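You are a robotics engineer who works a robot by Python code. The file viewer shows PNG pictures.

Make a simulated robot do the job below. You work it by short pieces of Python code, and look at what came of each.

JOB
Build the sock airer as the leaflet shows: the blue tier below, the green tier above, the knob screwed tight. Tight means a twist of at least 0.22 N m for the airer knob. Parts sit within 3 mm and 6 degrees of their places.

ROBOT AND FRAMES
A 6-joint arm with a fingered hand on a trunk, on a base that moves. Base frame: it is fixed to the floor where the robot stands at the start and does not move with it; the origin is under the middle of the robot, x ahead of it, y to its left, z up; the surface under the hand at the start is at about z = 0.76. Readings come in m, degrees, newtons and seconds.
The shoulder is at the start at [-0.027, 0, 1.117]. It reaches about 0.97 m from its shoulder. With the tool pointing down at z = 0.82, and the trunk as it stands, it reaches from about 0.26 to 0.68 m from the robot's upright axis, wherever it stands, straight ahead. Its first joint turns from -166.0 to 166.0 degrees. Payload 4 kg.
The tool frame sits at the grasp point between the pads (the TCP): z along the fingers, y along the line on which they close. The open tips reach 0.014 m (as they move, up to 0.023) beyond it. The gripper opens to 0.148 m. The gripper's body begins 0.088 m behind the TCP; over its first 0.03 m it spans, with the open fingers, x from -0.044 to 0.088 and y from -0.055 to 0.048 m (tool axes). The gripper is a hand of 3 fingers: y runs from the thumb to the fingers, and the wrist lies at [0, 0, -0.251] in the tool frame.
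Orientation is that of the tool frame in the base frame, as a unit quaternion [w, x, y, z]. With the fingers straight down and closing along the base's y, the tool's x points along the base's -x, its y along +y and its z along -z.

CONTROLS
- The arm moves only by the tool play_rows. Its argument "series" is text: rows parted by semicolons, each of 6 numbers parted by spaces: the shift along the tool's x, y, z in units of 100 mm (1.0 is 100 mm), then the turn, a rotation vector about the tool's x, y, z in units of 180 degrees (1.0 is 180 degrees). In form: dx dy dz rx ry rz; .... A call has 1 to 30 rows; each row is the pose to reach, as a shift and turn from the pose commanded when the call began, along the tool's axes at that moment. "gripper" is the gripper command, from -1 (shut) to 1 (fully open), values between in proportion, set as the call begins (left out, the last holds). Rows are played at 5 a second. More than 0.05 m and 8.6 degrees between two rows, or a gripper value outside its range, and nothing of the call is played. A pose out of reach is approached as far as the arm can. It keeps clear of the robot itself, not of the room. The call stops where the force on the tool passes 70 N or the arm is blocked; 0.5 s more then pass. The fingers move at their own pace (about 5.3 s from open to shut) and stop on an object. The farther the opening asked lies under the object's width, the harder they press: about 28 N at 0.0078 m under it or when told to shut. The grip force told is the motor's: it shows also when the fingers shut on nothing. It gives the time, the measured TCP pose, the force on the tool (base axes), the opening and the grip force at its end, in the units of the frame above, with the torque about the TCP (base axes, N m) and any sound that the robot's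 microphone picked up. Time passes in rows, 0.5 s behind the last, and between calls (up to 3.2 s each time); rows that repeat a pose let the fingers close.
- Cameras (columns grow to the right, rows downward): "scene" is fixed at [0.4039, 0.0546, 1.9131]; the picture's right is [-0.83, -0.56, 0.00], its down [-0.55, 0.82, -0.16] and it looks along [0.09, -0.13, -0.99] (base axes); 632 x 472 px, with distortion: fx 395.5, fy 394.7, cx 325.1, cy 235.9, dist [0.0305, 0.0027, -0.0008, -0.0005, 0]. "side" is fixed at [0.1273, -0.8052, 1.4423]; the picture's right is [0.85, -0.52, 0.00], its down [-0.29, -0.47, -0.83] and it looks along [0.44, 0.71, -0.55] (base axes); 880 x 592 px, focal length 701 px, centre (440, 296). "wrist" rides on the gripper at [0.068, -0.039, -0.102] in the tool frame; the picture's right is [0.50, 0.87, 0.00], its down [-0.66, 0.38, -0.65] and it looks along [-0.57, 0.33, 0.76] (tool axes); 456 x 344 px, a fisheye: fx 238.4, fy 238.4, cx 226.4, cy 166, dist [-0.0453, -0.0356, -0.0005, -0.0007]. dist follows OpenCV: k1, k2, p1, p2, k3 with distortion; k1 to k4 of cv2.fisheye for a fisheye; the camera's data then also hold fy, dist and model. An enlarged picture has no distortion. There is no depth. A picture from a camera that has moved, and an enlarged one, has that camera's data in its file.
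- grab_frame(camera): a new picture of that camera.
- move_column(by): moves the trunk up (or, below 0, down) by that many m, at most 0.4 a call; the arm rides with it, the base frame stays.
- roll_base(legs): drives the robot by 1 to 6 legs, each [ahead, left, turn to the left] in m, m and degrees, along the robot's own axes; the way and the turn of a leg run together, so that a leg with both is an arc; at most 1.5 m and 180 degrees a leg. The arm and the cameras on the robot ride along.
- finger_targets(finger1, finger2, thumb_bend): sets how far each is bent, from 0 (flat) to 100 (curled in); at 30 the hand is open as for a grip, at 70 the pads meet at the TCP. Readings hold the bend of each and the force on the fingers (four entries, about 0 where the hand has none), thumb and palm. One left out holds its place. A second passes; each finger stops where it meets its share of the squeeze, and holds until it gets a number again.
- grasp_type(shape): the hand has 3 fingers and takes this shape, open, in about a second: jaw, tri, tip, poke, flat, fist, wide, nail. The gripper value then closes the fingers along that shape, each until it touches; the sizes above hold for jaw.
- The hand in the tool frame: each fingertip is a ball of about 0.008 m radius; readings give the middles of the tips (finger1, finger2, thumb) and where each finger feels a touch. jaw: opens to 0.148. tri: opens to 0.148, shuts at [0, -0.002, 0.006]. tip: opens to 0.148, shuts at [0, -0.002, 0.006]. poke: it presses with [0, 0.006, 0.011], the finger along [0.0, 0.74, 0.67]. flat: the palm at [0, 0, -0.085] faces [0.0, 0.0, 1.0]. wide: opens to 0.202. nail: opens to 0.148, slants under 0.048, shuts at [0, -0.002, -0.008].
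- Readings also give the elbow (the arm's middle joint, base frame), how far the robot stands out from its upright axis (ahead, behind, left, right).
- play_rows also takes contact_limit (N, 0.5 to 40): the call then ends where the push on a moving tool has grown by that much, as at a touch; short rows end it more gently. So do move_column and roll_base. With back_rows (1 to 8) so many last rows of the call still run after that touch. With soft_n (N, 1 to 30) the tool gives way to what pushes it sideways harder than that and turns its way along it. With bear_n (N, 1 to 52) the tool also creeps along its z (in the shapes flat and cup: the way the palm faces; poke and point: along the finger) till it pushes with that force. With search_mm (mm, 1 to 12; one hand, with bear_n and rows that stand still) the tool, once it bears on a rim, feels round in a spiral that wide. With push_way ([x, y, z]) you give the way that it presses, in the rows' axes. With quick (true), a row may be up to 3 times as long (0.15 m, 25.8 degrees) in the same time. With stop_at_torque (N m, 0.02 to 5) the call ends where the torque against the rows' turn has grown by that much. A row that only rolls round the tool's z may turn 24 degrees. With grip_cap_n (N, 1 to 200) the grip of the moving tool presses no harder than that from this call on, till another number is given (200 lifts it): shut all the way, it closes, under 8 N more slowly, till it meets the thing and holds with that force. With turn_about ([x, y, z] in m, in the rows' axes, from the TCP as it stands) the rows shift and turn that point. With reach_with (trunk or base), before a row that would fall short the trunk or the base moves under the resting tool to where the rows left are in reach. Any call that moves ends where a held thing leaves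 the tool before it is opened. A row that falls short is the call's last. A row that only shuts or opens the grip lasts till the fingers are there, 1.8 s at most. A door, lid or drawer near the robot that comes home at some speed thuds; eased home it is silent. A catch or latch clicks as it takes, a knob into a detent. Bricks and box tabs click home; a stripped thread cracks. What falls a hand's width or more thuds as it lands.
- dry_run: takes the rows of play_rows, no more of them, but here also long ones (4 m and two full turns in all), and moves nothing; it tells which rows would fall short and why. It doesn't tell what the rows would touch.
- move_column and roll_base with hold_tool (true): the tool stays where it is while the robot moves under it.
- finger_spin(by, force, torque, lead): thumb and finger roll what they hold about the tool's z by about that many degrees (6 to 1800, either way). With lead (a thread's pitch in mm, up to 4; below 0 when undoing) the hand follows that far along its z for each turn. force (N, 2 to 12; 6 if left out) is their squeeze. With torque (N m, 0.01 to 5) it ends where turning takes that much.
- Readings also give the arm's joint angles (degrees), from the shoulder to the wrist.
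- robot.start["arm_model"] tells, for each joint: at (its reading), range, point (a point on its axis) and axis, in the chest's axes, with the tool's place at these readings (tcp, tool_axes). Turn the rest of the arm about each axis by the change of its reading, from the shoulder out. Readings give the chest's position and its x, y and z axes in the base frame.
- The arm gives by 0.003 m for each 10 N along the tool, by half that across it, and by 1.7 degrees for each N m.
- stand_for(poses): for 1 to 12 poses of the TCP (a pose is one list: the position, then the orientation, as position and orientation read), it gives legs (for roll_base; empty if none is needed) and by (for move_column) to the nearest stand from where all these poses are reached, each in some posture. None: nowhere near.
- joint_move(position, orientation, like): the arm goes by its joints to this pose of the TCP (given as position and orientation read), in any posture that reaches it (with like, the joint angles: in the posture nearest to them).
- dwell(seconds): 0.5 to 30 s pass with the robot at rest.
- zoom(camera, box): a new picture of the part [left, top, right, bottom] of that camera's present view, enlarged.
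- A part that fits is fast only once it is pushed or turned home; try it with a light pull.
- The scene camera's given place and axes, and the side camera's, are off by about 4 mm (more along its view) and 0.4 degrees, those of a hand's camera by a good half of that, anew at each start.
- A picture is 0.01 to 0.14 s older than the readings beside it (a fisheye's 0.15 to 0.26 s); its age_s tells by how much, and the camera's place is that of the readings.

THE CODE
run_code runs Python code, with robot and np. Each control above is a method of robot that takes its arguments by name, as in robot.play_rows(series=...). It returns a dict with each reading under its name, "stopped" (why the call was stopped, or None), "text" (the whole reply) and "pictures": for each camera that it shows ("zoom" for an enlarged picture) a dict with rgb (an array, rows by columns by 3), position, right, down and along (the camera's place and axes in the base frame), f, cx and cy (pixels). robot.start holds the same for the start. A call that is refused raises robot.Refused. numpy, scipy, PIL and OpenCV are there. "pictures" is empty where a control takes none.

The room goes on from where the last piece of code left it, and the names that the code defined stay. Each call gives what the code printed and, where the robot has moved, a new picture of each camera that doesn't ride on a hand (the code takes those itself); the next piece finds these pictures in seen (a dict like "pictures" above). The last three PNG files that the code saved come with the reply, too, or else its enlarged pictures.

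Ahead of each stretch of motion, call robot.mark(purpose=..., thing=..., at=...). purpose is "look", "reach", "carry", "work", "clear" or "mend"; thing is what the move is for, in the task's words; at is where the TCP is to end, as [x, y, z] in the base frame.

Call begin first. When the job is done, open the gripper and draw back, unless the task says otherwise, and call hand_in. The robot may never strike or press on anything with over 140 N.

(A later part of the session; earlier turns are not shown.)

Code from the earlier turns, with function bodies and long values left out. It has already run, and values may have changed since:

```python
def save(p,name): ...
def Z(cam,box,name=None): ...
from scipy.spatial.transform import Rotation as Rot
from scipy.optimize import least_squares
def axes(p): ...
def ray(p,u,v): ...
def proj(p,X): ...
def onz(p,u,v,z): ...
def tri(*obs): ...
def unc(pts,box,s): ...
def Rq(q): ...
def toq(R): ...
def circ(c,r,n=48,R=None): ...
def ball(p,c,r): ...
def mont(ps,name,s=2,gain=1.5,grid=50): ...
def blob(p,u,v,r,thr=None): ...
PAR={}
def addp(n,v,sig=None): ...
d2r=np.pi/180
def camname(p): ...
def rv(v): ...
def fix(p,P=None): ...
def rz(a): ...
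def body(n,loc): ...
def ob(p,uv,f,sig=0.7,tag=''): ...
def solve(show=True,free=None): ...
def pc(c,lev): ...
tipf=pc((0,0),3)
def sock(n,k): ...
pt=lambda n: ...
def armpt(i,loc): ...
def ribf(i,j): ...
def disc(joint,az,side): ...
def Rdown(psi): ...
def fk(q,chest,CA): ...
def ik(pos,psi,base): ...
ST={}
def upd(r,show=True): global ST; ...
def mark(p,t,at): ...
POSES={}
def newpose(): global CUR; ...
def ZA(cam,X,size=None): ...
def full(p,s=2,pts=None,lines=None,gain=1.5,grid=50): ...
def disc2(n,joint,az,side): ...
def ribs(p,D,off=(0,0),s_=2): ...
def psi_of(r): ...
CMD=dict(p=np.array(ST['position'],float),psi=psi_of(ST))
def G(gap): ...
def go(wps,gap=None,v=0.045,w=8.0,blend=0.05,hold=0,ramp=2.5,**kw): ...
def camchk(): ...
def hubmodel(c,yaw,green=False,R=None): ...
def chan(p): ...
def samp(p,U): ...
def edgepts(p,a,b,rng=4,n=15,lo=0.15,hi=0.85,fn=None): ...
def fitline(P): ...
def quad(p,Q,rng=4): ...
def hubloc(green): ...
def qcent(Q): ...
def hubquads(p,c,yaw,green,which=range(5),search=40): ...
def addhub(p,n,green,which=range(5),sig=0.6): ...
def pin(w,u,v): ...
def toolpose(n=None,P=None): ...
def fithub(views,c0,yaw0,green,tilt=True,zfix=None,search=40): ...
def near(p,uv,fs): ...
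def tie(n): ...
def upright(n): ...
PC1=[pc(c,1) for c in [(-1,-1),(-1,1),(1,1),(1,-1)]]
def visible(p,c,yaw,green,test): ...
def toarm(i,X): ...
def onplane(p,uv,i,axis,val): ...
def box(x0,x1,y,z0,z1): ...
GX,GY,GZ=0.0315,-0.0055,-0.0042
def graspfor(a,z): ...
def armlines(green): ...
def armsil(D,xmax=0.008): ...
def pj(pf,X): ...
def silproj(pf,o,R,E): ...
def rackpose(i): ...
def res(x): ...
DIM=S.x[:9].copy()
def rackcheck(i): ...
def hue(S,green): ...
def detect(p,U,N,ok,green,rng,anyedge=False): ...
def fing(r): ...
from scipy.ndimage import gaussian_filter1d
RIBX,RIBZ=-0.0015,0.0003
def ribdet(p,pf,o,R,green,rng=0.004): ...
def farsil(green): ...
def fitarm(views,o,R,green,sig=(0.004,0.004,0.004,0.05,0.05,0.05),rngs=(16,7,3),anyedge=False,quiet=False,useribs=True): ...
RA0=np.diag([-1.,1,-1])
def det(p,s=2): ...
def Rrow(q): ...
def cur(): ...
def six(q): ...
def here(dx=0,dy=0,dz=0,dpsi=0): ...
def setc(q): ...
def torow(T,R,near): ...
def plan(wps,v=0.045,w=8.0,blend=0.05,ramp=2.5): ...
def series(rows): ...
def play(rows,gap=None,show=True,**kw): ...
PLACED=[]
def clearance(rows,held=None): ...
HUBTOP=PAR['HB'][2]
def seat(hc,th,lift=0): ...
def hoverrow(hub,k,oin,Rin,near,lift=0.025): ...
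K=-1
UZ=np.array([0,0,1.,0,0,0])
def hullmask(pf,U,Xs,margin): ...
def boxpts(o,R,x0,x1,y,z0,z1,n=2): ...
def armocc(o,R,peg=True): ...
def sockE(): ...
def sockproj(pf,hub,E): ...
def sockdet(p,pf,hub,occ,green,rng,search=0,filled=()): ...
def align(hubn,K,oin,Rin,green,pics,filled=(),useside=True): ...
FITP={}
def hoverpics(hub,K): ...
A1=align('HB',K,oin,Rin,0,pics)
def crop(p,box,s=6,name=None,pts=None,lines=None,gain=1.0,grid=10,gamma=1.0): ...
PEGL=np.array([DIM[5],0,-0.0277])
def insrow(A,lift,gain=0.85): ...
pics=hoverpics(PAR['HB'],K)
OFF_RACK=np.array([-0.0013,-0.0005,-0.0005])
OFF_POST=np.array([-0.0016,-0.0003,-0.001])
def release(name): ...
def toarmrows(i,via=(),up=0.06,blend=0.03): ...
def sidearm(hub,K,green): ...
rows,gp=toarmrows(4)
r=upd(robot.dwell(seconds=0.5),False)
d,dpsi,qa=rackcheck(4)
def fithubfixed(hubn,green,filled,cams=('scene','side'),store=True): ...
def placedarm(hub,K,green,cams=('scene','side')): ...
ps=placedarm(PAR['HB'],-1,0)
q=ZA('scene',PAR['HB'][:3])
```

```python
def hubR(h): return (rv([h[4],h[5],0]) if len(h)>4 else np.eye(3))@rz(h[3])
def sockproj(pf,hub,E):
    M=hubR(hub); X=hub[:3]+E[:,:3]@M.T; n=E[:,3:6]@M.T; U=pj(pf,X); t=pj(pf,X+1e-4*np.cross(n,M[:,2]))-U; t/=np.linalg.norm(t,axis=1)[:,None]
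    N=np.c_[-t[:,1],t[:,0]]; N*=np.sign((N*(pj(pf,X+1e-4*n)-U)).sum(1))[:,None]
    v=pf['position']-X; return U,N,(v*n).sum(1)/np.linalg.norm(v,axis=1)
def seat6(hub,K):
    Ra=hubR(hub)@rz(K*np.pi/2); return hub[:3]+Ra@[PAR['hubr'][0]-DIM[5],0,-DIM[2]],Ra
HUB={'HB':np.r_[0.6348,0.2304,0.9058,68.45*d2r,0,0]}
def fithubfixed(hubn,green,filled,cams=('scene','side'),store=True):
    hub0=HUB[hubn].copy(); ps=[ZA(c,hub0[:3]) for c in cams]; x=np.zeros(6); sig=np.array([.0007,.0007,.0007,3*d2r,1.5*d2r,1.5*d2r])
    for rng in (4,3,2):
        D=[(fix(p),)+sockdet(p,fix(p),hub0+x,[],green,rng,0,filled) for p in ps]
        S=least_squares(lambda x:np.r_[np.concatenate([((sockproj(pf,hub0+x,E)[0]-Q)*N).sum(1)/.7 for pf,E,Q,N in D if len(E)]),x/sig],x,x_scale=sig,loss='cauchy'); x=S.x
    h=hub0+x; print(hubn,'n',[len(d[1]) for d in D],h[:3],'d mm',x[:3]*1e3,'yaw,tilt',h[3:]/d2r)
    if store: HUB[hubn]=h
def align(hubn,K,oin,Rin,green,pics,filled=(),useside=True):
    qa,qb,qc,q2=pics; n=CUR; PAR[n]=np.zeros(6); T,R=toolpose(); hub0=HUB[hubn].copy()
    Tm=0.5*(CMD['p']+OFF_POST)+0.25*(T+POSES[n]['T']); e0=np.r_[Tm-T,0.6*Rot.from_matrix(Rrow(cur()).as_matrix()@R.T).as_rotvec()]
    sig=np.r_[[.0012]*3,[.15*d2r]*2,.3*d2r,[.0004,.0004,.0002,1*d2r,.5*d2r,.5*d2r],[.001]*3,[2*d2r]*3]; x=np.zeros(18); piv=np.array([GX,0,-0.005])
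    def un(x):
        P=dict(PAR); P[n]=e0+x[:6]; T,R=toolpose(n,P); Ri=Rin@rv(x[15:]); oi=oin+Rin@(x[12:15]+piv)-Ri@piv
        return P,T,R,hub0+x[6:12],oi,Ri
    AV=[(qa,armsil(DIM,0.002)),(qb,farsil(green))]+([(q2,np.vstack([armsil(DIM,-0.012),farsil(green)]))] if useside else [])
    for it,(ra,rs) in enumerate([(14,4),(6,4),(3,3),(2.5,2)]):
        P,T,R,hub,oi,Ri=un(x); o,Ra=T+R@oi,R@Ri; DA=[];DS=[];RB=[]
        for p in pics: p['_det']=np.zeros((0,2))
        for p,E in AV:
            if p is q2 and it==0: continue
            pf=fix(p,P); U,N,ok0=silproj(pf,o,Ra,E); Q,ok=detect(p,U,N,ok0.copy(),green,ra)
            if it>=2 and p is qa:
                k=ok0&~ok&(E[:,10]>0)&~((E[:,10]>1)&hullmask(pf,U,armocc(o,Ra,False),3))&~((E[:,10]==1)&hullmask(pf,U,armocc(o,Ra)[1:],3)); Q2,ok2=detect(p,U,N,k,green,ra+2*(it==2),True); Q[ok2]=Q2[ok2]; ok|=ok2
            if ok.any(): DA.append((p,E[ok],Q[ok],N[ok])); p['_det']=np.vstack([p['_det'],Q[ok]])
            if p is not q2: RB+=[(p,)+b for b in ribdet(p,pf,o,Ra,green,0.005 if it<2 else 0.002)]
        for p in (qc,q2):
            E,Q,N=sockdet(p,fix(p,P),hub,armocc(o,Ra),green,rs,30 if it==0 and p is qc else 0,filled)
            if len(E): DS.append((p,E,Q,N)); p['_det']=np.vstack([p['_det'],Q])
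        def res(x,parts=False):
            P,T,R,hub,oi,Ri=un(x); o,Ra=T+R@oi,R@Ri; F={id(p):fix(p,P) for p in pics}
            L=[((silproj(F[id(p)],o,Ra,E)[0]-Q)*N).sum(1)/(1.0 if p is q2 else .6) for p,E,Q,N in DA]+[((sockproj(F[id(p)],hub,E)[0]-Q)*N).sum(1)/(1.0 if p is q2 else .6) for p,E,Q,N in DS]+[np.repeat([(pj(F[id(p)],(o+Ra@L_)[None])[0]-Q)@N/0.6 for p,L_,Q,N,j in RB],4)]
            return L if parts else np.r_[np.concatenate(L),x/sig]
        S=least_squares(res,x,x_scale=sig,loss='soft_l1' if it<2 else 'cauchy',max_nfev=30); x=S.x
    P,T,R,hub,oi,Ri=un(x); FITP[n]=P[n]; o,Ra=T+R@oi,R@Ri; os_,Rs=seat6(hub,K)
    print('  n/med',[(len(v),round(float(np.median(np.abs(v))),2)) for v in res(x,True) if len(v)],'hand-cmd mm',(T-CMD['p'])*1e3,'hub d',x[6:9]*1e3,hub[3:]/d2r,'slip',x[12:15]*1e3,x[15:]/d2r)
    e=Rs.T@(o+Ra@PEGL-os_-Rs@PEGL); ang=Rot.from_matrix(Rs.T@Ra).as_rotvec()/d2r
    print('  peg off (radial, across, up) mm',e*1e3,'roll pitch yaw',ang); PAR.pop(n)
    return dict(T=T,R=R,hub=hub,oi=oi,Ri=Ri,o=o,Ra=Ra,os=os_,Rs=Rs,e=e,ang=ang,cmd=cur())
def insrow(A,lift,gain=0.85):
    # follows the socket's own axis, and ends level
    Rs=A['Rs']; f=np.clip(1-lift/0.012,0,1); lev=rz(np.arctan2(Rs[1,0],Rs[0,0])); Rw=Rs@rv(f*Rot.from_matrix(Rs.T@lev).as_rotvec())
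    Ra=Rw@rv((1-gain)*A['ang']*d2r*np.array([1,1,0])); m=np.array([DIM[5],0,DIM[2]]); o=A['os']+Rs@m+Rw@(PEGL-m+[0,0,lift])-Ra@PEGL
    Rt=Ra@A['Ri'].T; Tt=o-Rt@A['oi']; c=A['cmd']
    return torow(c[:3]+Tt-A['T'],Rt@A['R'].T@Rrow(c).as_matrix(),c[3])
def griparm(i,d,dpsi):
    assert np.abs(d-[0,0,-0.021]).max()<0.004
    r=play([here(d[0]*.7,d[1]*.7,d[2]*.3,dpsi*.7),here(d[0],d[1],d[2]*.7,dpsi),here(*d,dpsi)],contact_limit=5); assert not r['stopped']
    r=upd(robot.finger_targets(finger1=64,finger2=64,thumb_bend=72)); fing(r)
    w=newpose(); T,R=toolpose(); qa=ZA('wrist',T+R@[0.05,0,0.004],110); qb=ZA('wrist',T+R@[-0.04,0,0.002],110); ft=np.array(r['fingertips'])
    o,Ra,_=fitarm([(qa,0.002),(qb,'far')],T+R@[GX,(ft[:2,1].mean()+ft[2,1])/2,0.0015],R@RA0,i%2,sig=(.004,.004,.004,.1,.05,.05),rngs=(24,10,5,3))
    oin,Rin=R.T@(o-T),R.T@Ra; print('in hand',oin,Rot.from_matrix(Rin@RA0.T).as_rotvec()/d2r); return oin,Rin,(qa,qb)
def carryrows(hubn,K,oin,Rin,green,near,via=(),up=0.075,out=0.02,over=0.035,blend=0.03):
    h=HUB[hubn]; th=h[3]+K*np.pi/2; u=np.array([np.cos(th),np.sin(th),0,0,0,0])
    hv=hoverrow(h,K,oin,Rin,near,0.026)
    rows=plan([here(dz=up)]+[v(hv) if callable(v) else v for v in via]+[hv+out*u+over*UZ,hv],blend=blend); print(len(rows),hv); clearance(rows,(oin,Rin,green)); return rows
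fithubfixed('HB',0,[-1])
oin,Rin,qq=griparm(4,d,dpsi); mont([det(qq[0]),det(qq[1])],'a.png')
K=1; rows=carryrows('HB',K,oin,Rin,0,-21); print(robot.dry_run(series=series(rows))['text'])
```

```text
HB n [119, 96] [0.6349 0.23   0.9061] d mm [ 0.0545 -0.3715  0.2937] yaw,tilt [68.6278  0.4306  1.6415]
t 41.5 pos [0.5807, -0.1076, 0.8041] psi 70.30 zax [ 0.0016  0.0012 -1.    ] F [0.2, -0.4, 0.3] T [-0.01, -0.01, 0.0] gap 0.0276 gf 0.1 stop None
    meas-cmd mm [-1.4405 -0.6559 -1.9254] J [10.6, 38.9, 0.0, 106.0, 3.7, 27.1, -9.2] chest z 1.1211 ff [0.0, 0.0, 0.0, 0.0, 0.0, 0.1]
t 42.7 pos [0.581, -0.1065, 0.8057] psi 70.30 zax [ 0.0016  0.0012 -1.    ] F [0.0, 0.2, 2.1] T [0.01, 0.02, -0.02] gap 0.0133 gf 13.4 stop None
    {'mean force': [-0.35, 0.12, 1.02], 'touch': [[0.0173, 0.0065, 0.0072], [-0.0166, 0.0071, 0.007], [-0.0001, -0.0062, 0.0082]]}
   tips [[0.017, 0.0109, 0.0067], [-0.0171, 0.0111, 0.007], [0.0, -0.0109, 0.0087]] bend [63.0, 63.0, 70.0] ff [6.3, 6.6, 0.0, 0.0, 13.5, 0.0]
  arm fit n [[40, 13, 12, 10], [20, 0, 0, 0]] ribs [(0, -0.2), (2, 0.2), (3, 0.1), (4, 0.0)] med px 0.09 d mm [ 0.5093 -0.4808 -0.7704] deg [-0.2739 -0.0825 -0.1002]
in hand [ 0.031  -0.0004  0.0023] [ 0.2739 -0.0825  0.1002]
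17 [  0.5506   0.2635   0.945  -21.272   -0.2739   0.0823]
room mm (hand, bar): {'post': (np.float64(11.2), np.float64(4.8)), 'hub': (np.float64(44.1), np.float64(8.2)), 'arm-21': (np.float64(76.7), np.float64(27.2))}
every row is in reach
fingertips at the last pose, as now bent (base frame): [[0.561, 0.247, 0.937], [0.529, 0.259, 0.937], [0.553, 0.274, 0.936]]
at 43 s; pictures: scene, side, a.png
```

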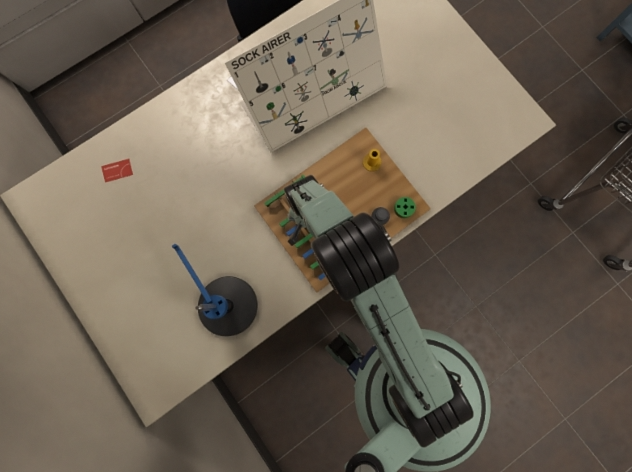

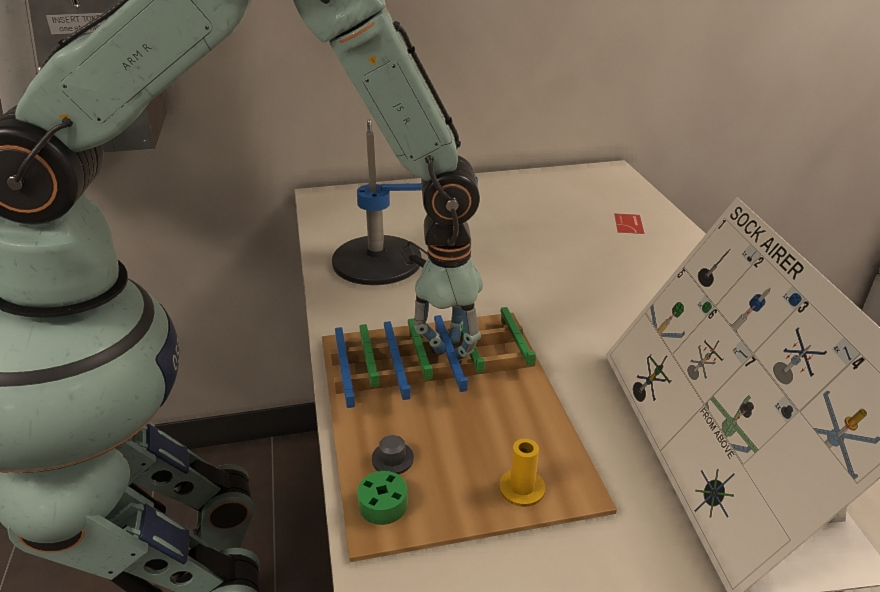

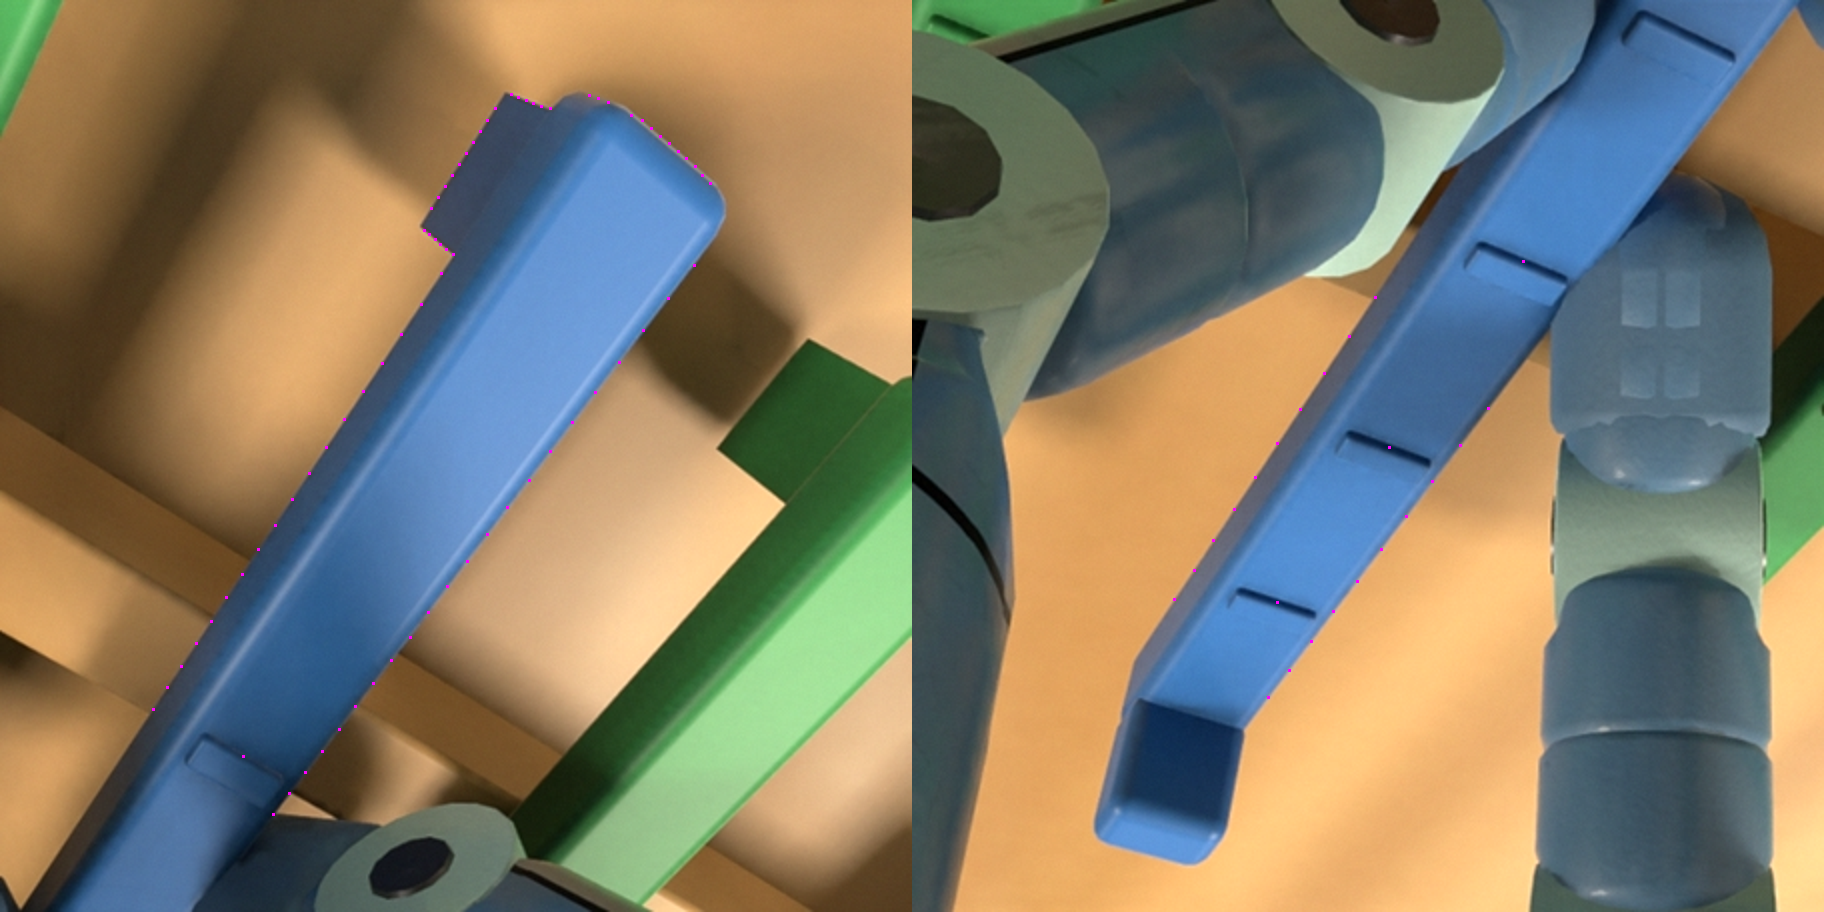

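```python
rows=carryrows('HB',K,oin,Rin,0,-21,out=0.04,over=0.025)
mark('carry','blue arm',rows[-1,:3]-[0,0,0.026])
r=play(rows); r=upd(robot.dwell(seconds=0.5),False); fing(r)
pics=hoverpics(HUB['HB'],K); A=align('HB',K,oin,Rin,0,pics,filled=[-1])
mont([det(pics[0]),det(pics[2])],'a.png'); mont([det(pics[3],1)],'b.png')
```

```text
17 [  0.5506   0.2635   0.945  -21.272   -0.2739   0.0823]
room mm (hand, bar): {'post': (np.float64(14.0), np.float64(4.8)), 'hub': (np.float64(44.1), np.float64(8.2)), 'arm-21': (np.float64(76.7), np.float64(27.2))}
t 46.5 pos [0.5496, 0.265, 0.9434] psi -21.20 zax [-0.0031 -0.0055 -1.    ] F [0.1, 0.0, 0.2] T [-0.03, 0.0, -0.01] gap 0.0138 gf 7.6 stop None
    {'touch': [[0.0165, 0.0083, 0.0055], [-0.0178, 0.0092, 0.005], [-0.0007, -0.0034, 0.007]]}
    meas-cmd mm [-0.9655  1.4844 -1.6487] J [-37.3, 18.8, 0.0, 115.8, -7.9, 39.4, 139.2] chest z 1.1211 ff [3.9, 3.7, 0.1, 0.0, 7.6, 0.0]
   tips [[0.0175, 0.0141, 0.0055], [-0.0171, 0.015, 0.005], [0.0, -0.0087, 0.0053]] bend [62.0, 62.0, 70.0] ff [3.8, 3.7, 0.1, 0.1, 7.6, 0.1]
  n/med [(40, 0.16), (9, 0.24), (15, 1.02), (78, 0.13), (96, 0.09), (8, 0.57)] hand-cmd mm [-1.5174 -0.4378 -1.7057] hub d [-0.0543  0.0761  0.0105] [68.7927  0.5262  1.5465] slip [1.5461 2.5858 3.0736] [4.5991 2.3378 1.9052]
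  peg off (radial, across, up) mm [ 0.8644  1.691  30.7316] roll pitch yaw [4.5401 3.9551 1.8754]
at 47 s; pictures: scene, side, a.png, b.png
```

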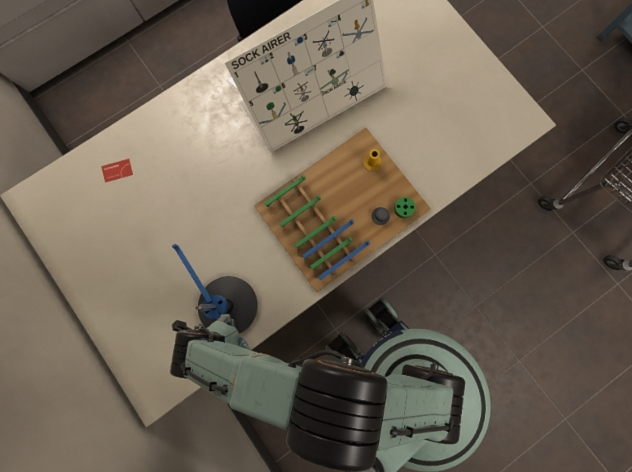

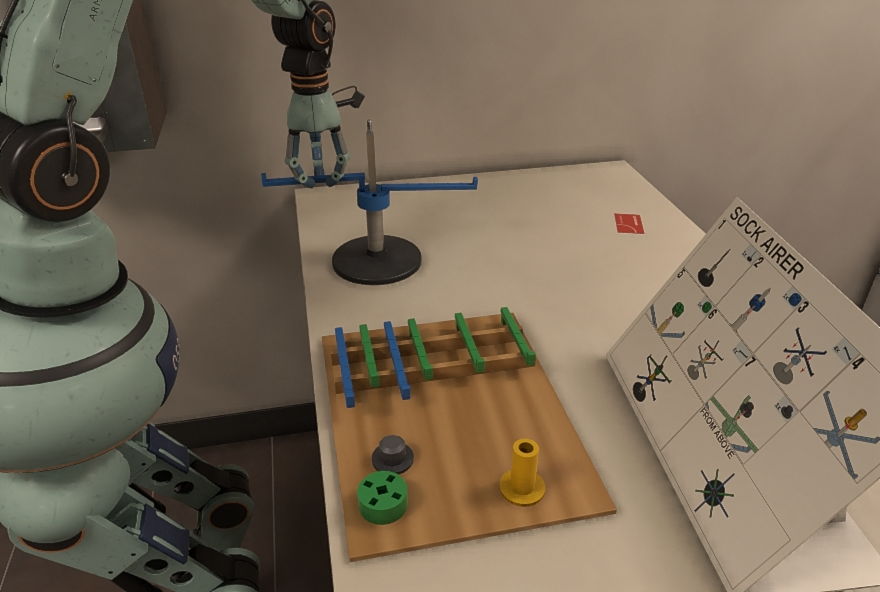

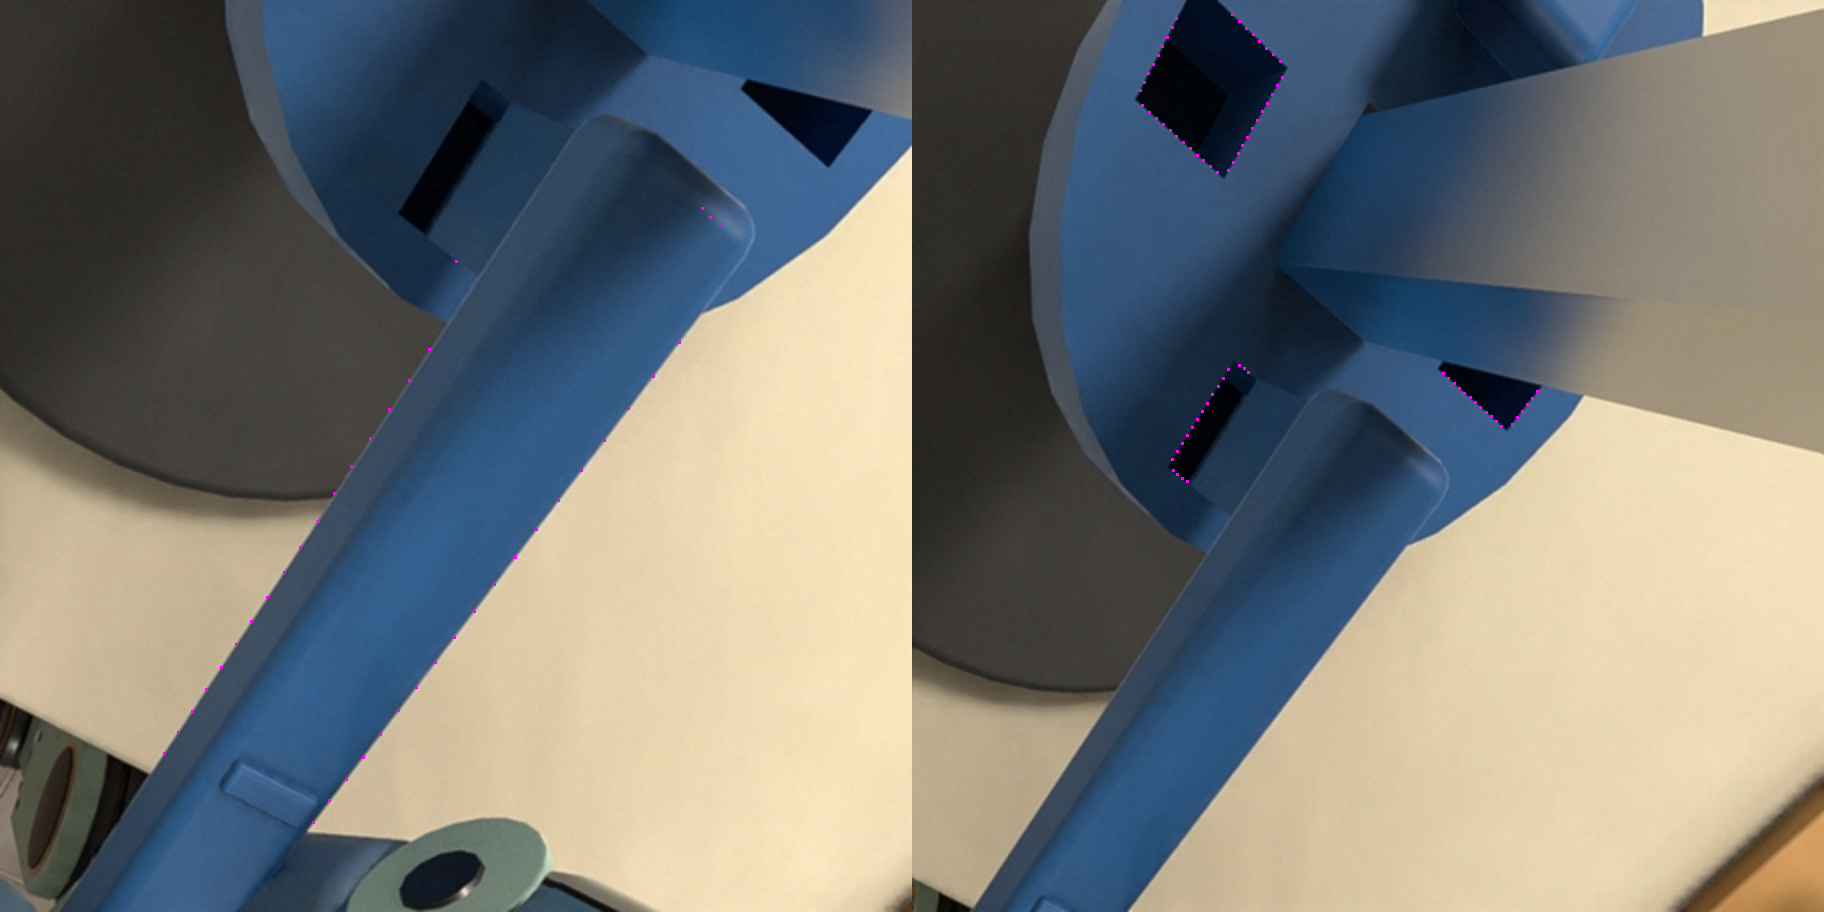

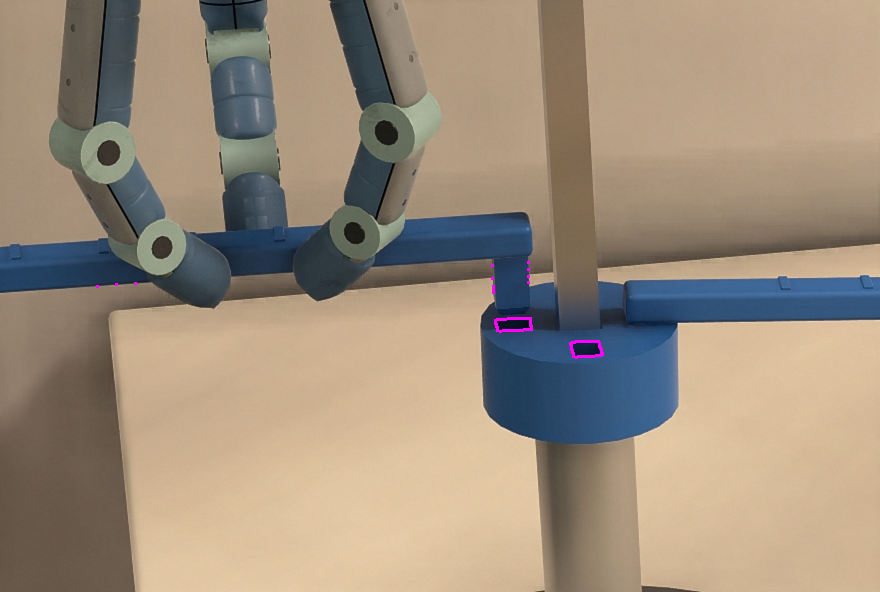

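```python
def refit(oin,Rin,green,pics,ft0):
    T,R=toolpose(); ft=np.array(ST['fingertips']); sh=(ft-ft0); sh=0.25*(sh[0]+sh[1])+0.5*sh[2]; sh[0]=0
    o,Ra,_=fitarm([(pics[0],0.002),(pics[1],'far')],T+R@(oin+sh),R@Rin,green,sig=(.0005,.002,.001,.02,.01,.02),rngs=(24,14,8,5,3))
    return R.T@(o-T),R.T@Ra
ft0=np.array([[0.017, 0.0109, 0.0067], [-0.0171, 0.0111, 0.007], [0.0, -0.0109, 0.0087]])
oi,Ri=refit(oin,Rin,0,pics,ft0)
A=align('HB',K,oi,Ri,0,pics,filled=[-1]); A=align('HB',K,A['oi'],A['Ri'],0,pics,filled=[-1])
mont([det(pics[0]),det(pics[1])],'a.png'); mont([det(pics[3],1)],'b.png')
```

```text
arm fit n [[38, 0, 7, 0], [20, 0, 0, 0]] ribs [(0, 0.1)] med px 0.10 d mm [ 3.9159  1.0657 -2.9746] deg [-19.0653  -0.8919   0.4617]
  n/med [(45, 0.24), (19, 0.12), (25, 0.06), (65, 0.15), (96, 0.1), (4, 0.13)] hand-cmd mm [-1.4186 -0.3276 -1.2416] hub d [-0.0809  0.0364  0.0109] [68.719   0.439   1.6367] slip [-0.2011 -0.4603  0.5489] [-4.4079  0.1895  0.1834]
  peg off (radial, across, up) mm [ 4.1051 -6.4586 26.2444] roll pitch yaw [-23.6404   0.7896   0.9245]
  n/med [(45, 0.23), (19, 0.1), (25, 0.05), (65, 0.14), (96, 0.1), (4, 0.17)] hand-cmd mm [-1.4497 -0.3317 -1.3285] hub d [-0.079   0.0418  0.0109] [68.7245  0.4484  1.6267] slip [-0.0154 -0.0609  0.0627] [-0.5077 -0.031  -0.0335]
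  peg off (radial, across, up) mm [ 4.1087 -6.6471 26.3256] roll pitch yaw [-24.1478   0.7882   0.9108]
at 47 s; pictures: a.png, b.png
```

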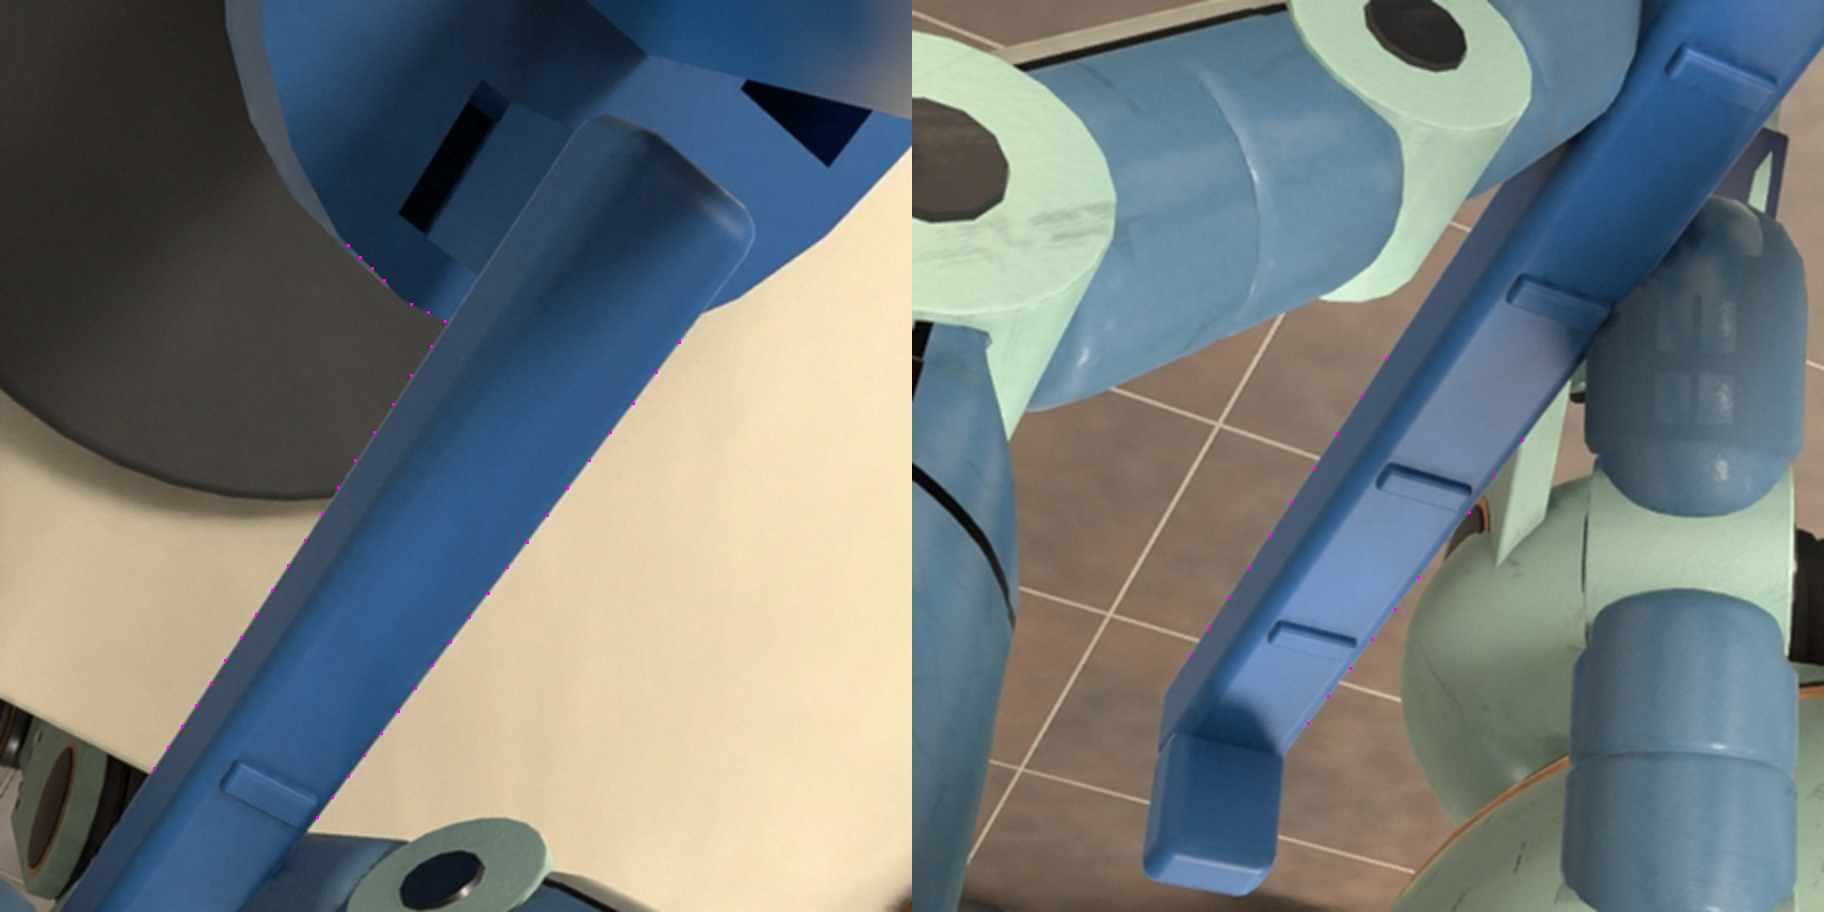

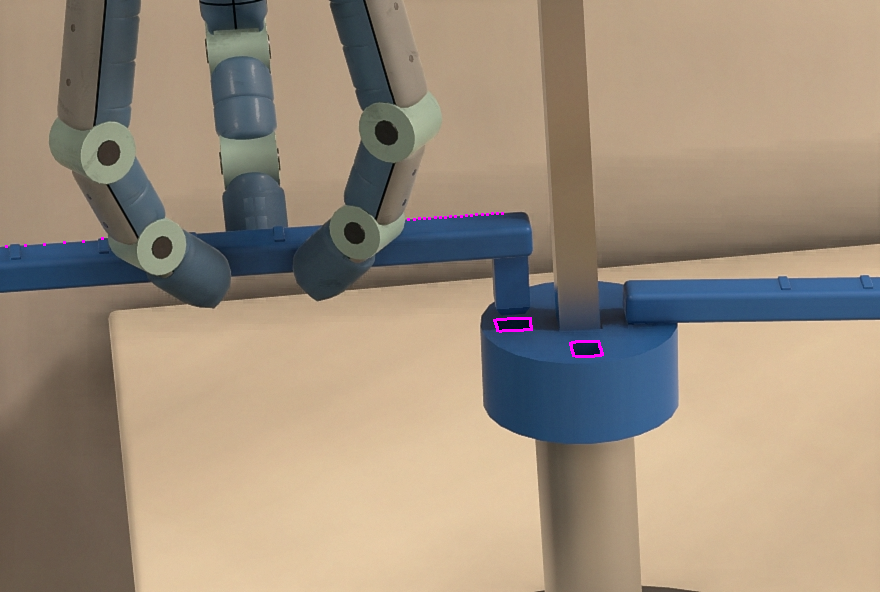

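```python
import inspect
def ribdet(p,pf,o,R,green,rng=0.004):
    out=[]; H,W=p['rgb'].shape[:2]
    for j in range(4 if green else 5):
        sgn=1 if (R.T@(pf['position']-o))[0]<j*0.025 else -1
        xs=j*0.025+sgn*RIBX+np.arange(-rng-0.002,rng+0.002,0.00005); ys=np.linspace(-0.0015,0.0015,7)
        L=np.stack([*np.meshgrid(xs,ys),np.full((7,len(xs)),RIBZ)],-1); U=pj(pf,o+L.reshape(-1,3)@R.T).reshape(7,-1,2)
        if U.min()<2 or U[...,0].max()>W-3 or U[...,1].max()>H-3: continue
        S=samp(p,U)
        if np.percentile(hue(S,green),30)<0.15: continue
        g=np.log(S.mean(2).mean(0)+5); hp=gaussian_filter1d(g,3)-gaussian_filter1d(g,25); k=np.argmin(hp[40:-40])+40
        if hp[k]>-0.035: continue
        t=U[-1,k]-U[0,k]; t/=np.linalg.norm(t); out.append((np.array([j*0.025+sgn*RIBX,0,RIBZ]),U[3,k],np.array([-t[1],t[0]]),j))
    return out
def refit(oin,Rin,green,pics,ft0):
    T,R=toolpose(); sh=np.array(ST['fingertips'])-ft0; sh=0.25*(sh[0]+sh[1])+0.5*sh[2]; sh[0]=0
    o=T+R@(oin+sh); Ra=R@Rin; piv=np.array([GX,0,-0.005]); x=np.zeros(6); sig=np.array([.0005,.002,.001,.03,.015,.02])
    def pose(x): R2=Ra@rv(x[3:]); return o+Ra@(x[:3]+piv)-R2@piv,R2
    E0=armsil(DIM,0.002); V=[(pics[0],fix(pics[0]),E0[(E0[:,10]==0)&(E0[:,0]>-0.031)]),(pics[1],fix(pics[1]),farsil(green))]
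    for it,rng in enumerate((24,14,8,4,3)):
        D=[];RB=[]
        for p,pf,E in V:
            U,N,ok=silproj(pf,*pose(x),E); Q,ok=detect(p,U,N,ok,green,rng); D.append((pf,E[ok],Q[ok],N[ok]))
            if it: RB+=[(pf,)+b for b in ribdet(p,pf,*pose(x),green,0.0025)]
        def res(x):
            o2,R2=pose(x); return np.r_[np.concatenate([((silproj(pf,o2,R2,E)[0]-Q)*N).sum(1)/0.8 for pf,E,Q,N in D if len(E)]),np.repeat([(pj(pf,(o2+R2@L)[None])[0]-Q)@N/0.8 for pf,L,Q,N,j in RB],4),x/sig]
        x=least_squares(res,x,x_scale=sig,loss='soft_l1').x
    print('  bar',[len(d[1]) for d in D],[b[4] for b in RB],x[:3]*1e3,x[3:]/d2r)
    p,pf=V[0][:2]; E=E0[E0[:,10]==3]; sc=[]; rolls=np.arange(-6,6.1,0.25)*d2r+x[3]
    for a in rolls:
        y=x.copy(); y[3]=a; U,N,ok=silproj(pf,*pose(y),E); ok=E[:,4]==np.sign((Ra.T@(pf['position']-o))[1]); sc.append(np.mean(np.linalg.norm(samp(p,U[ok]+N[ok])-samp(p,U[ok]-N[ok]),axis=1)))
    print('  roll scan',[(round(a/d2r,1),int(v)) for a,v in zip(rolls[::2],sc[::2])])
    o,Ra=pose(x); return R.T@(o-T),R.T@Ra
def align(hubn,K,oin,Rin,green,pics,filled=(),useside=True):
    qa,qb,qc,q2=pics; n=CUR; PAR[n]=np.zeros(6); T,R=toolpose(); hub0=HUB[hubn].copy()
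    Tm=0.5*(CMD['p']+OFF_POST)+0.25*(T+POSES[n]['T']); e0=np.r_[Tm-T,0.6*Rot.from_matrix(Rrow(cur()).as_matrix()@R.T).as_rotvec()]
    sig=np.r_[[.0012]*3,[.15*d2r]*2,.3*d2r,[.0004,.0004,.0002,1*d2r,.5*d2r,.5*d2r],[.001]*3,[2*d2r]*3]; x=np.zeros(18); piv=np.array([GX,0,-0.005])
    def un(x):
        P=dict(PAR); P[n]=e0+x[:6]; T,R=toolpose(n,P); Ri=Rin@rv(x[15:]); oi=oin+Rin@(x[12:15]+piv)-Ri@piv
        return P,T,R,hub0+x[6:12],oi,Ri
    AV=[(qa,armsil(DIM,0.002)),(qb,farsil(green))]+([(q2,np.vstack([armsil(DIM,-0.012),farsil(green)]))] if useside else [])
    for it,(ra,rs) in enumerate([(3,4),(3,4),(3,3),(2.5,2)]):
        P,T,R,hub,oi,Ri=un(x); o,Ra=T+R@oi,R@Ri; DA=[];DS=[];RB=[]
        for p in pics: p['_det']=np.zeros((0,2))
        for p,E in AV:
            if p is q2 and it==0: continue
            pf=fix(p,P); U,N,ok0=silproj(pf,o,Ra,E)
            if p is qa: ok0|=(E[:,10]==3)&(E[:,4]==np.sign((Ra.T@(pf['position']-o))[1]))
            Q,ok=detect(p,U,N,ok0.copy(),green,ra+3*(p is q2 and it==1))
            if it>=2 and p is qa:
                k=ok0&~ok&(E[:,10]>0)&~((E[:,10]>1)&hullmask(pf,U,armocc(o,Ra,False),3))&~((E[:,10]==1)&hullmask(pf,U,armocc(o,Ra)[1:],3)); Q2,ok2=detect(p,U,N,k,green,ra+1*(it==2),True); Q[ok2]=Q2[ok2]; ok|=ok2
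            if ok.any(): DA.append((p,E[ok],Q[ok],N[ok])); p['_det']=np.vstack([p['_det'],Q[ok]])
            if p is not q2: RB+=[(p,)+b for b in ribdet(p,pf,o,Ra,green,0.002)]
        for p in (qc,q2):
            E,Q,N=sockdet(p,fix(p,P),hub,armocc(o,Ra),green,rs,30 if it==0 and p is qc else 0,filled)
            if len(E): DS.append((p,E,Q,N)); p['_det']=np.vstack([p['_det'],Q])
        def res(x,parts=False):
            P,T,R,hub,oi,Ri=un(x); o,Ra=T+R@oi,R@Ri; F={id(p):fix(p,P) for p in pics}
            L=[((silproj(F[id(p)],o,Ra,E)[0]-Q)*N).sum(1)/(1.0 if p is q2 else .6) for p,E,Q,N in DA]+[((sockproj(F[id(p)],hub,E)[0]-Q)*N).sum(1)/(1.0 if p is q2 else .6) for p,E,Q,N in DS]+[np.repeat([(pj(F[id(p)],(o+Ra@L_)[None])[0]-Q)@N/0.6 for p,L_,Q,N,j in RB],4)]
            return L if parts else np.r_[np.concatenate(L),x/sig]
        S=least_squares(res,x,x_scale=sig,loss='soft_l1' if it<2 else 'cauchy',max_nfev=30); x=S.x
    P,T,R,hub,oi,Ri=un(x); FITP[n]=P[n]; o,Ra=T+R@oi,R@Ri; os_,Rs=seat6(hub,K)
    print('  n/med',[(len(v),round(float(np.median(np.abs(v))),2)) for v in res(x,True) if len(v)],'hand-cmd mm',(T-CMD['p'])*1e3,'hub d',x[6:9]*1e3,hub[3:]/d2r,'slip',x[12:15]*1e3,x[15:]/d2r)
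    e=Rs.T@(o+Ra@PEGL-os_-Rs@PEGL); ang=Rot.from_matrix(Rs.T@Ra).as_rotvec()/d2r
    print('  peg off (radial, across, up) mm',e*1e3,'roll pitch yaw',ang); PAR.pop(n)
    LN=[o+L@Ra.T for L in box(DIM[5]-DIM[7],DIM[5]+DIM[7],DIM[8],DIM[2],DIM[6])[1:]]+hubmodel(hub,0,green,hubR(hub))
    for p in pics: p['_lines']=[pj(fix(p,P),L) for L in LN]
    return dict(T=T,R=R,hub=hub,oi=oi,Ri=Ri,o=o,Ra=Ra,os=os_,Rs=Rs,e=e,ang=ang,cmd=cur())
def showalign(pics):
    q=pics[3]; c=np.mean(q['_lines'][0],0).astype(int)
    mont([crop(pics[0],(130,0,456,456),2,pts=pics[0]['_det'],gain=1.8,grid=0),crop(pics[2],(30,0,400,330),2,pts=pics[2]['_det'],lines=pics[2]['_lines'],gain=1.8,grid=0),crop(q,(c[0]-100,c[1]-130,c[0]+100,c[1]+90),3,pts=q['_det'],lines=q['_lines'][:5],gain=1.8,grid=0)],'a.png')
oi,Ri=refit(oin,Rin,0,pics,ft0)
A=align('HB',K,oi,Ri,0,pics,filled=[-1]); showalign(pics)
```

```text
bar [32, 20] [0, 1, 2, 3, 4] [-0.5725  0.0777 -0.7843] [-3.2629 -0.4916  0.7311]
  roll scan [(np.float64(-9.3), 0), (np.float64(-8.8), 0), (np.float64(-8.3), 0), (np.float64(-7.8), 0), (np.float64(-7.3), 0), (np.float64(-6.8), 0), (np.float64(-6.3), 1), (np.float64(-5.8), 3), (np.float64(-5.3), 11), (np.float64(-4.8), 19), (np.float64(-4.3), 26), (np.float64(-3.8), 26), (np.float64(-3.3), 13), (np.float64(-2.8), 3), (np.float64(-2.3), 1), (np.float64(-1.8), 1), (np.float64(-1.3), 0), (np.float64(-0.8), 1), (np.float64(-0.3), 0), (np.float64(0.2), 0), (np.float64(0.7), 1), (np.float64(1.2), 0), (np.float64(1.7), 1), (np.float64(2.2), 1), (np.float64(2.7), 0)]
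  n/med [(69, 0.23), (20, 0.14), (77, 0.22), (77, 0.14), (96, 0.1), (20, 0.31)] hand-cmd mm [-1.6248 -0.5275 -1.6554] hub d [-0.0816  0.0864  0.0037] [68.8707  0.4724  1.6238] slip [ 0.4843  0.315  -0.6566] [-1.238  -0.3279 -0.178 ]
  peg off (radial, across, up) mm [ 0.2967  0.5186 24.8838] roll pitch yaw [-4.6467  0.8691  0.6792]
at 47 s; pictures: a.png
```

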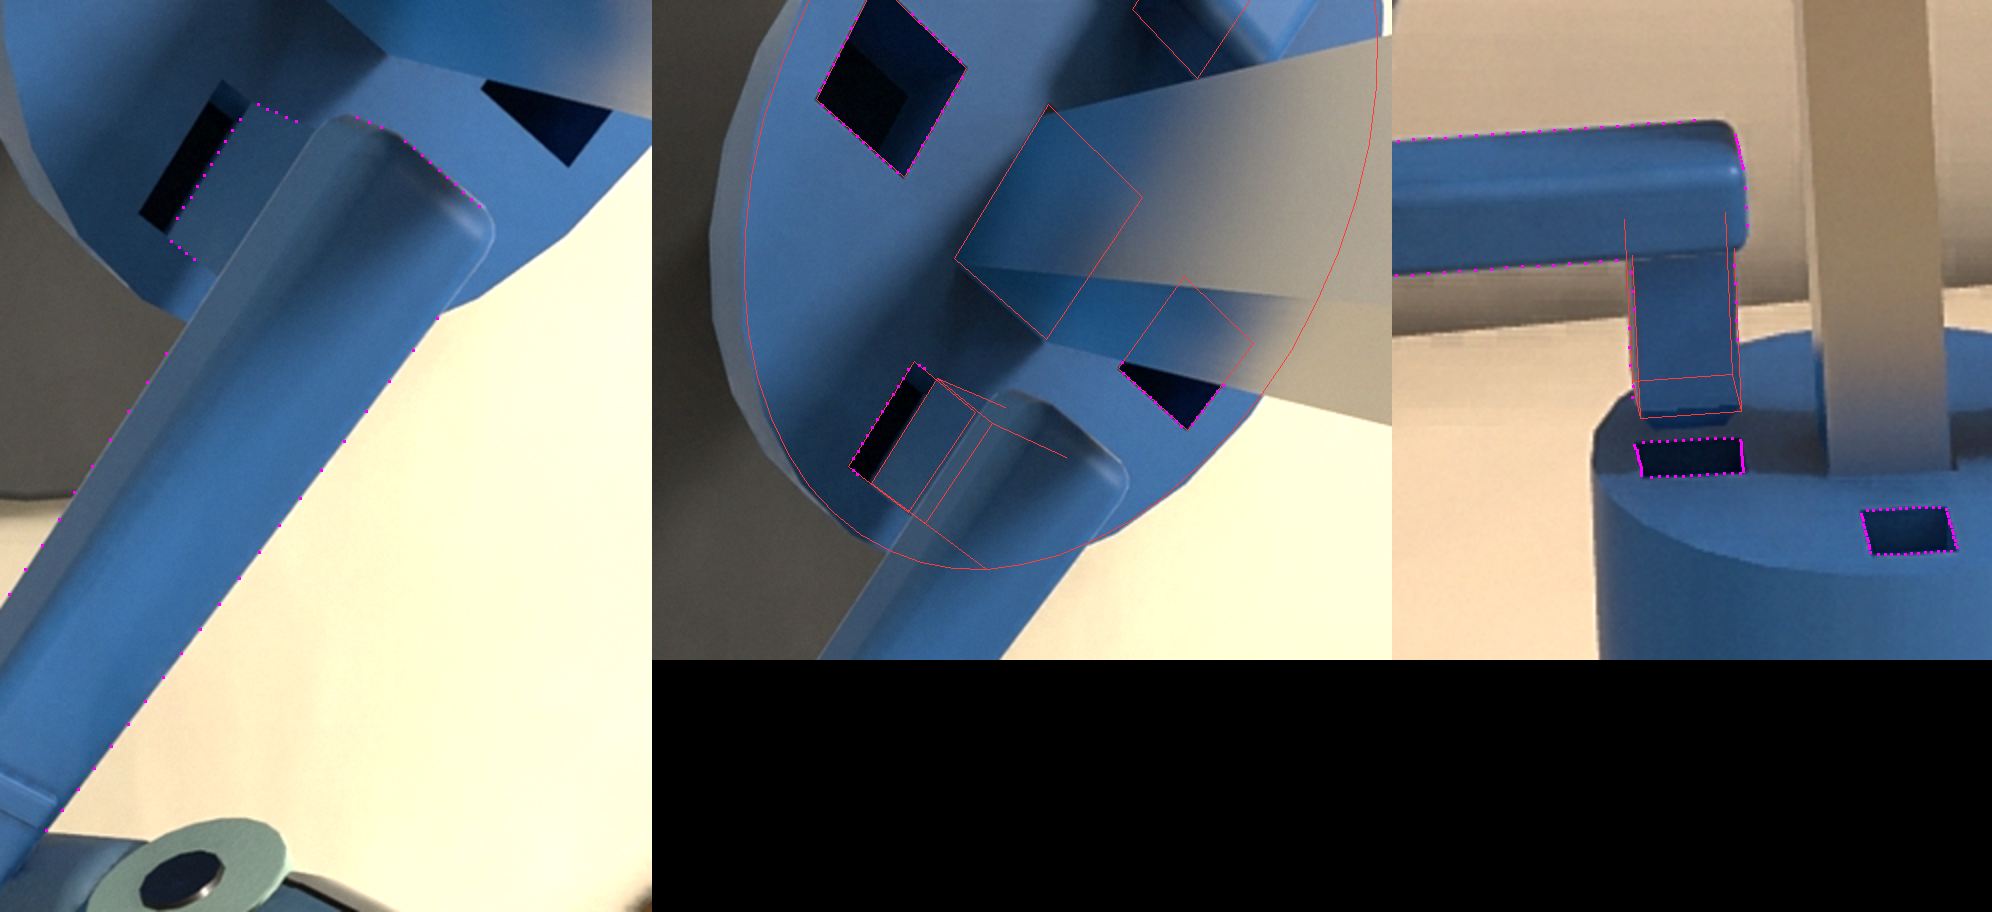

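```python
def insert(A,green,lifts=(0.0235,0.0215,0.019,0.016,0.012,0.008,0.004,0.001,-0.0015)):
    rows=[insrow(A,l) for l in lifts]; print(rows[0]-cur()); clearance(rows,(A['oi'],A['Ri'],green))
    return play(rows,contact_limit=4)
r=insert(A,0)
pics=hoverpics(HUB['HB'],K); mont([full(pics[0]),full(pics[3],s=1)],'a.png')
A2=align('HB',K,A['oi'],A['Ri'],0,pics,filled=[-1])
```

```text
[ 0.0018  0.0029 -0.0006 -0.5602 -3.9725 -0.7121]
room mm (hand, bar): {'post': (np.float64(24.9), np.float64(4.2)), 'hub': (np.float64(30.4), np.float64(-5.0)), 'arm-21': (np.float64(66.9), np.float64(24.5))}
t 49.3 pos [0.5495, 0.2671, 0.916] psi -22.01 zax [-0.0157 -0.0702 -0.9974] F [-0.1, 1.2, -0.6] T [-0.03, 0.02, -0.01] gap 0.0139 gf 7.9 stop None
    {'touch': [[0.0177, 0.009, 0.0065], [-0.0173, 0.0087, 0.0061], [0.0001, -0.003, 0.0067]]}
    meas-cmd mm [-1.8885  0.4328 -1.3582] J [-39.2, 23.3, 0.0, 114.3, -13.3, 39.3, 146.5] chest z 1.1211 ff [4.0, 3.7, 0.1, 0.1, 7.8, 0.0]
  n/med [(45, 0.23), (20, 0.1), (50, 0.17), (50, 0.1), (48, 0.09), (20, 0.44)] hand-cmd mm [-1.2634 -0.2705 -0.9458] hub d [-0.0938 -0.0384 -0.0372] [68.7802  0.7137  1.2566] slip [ 0.1581 -0.1038  0.2349] [0.5467 1.0137 0.1061]
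  peg off (radial, across, up) mm [-0.6654  0.1645  0.3687] roll pitch yaw [ 0.1843  2.1668 -0.2131]
at 49 s; pictures: scene, side, a.png
```

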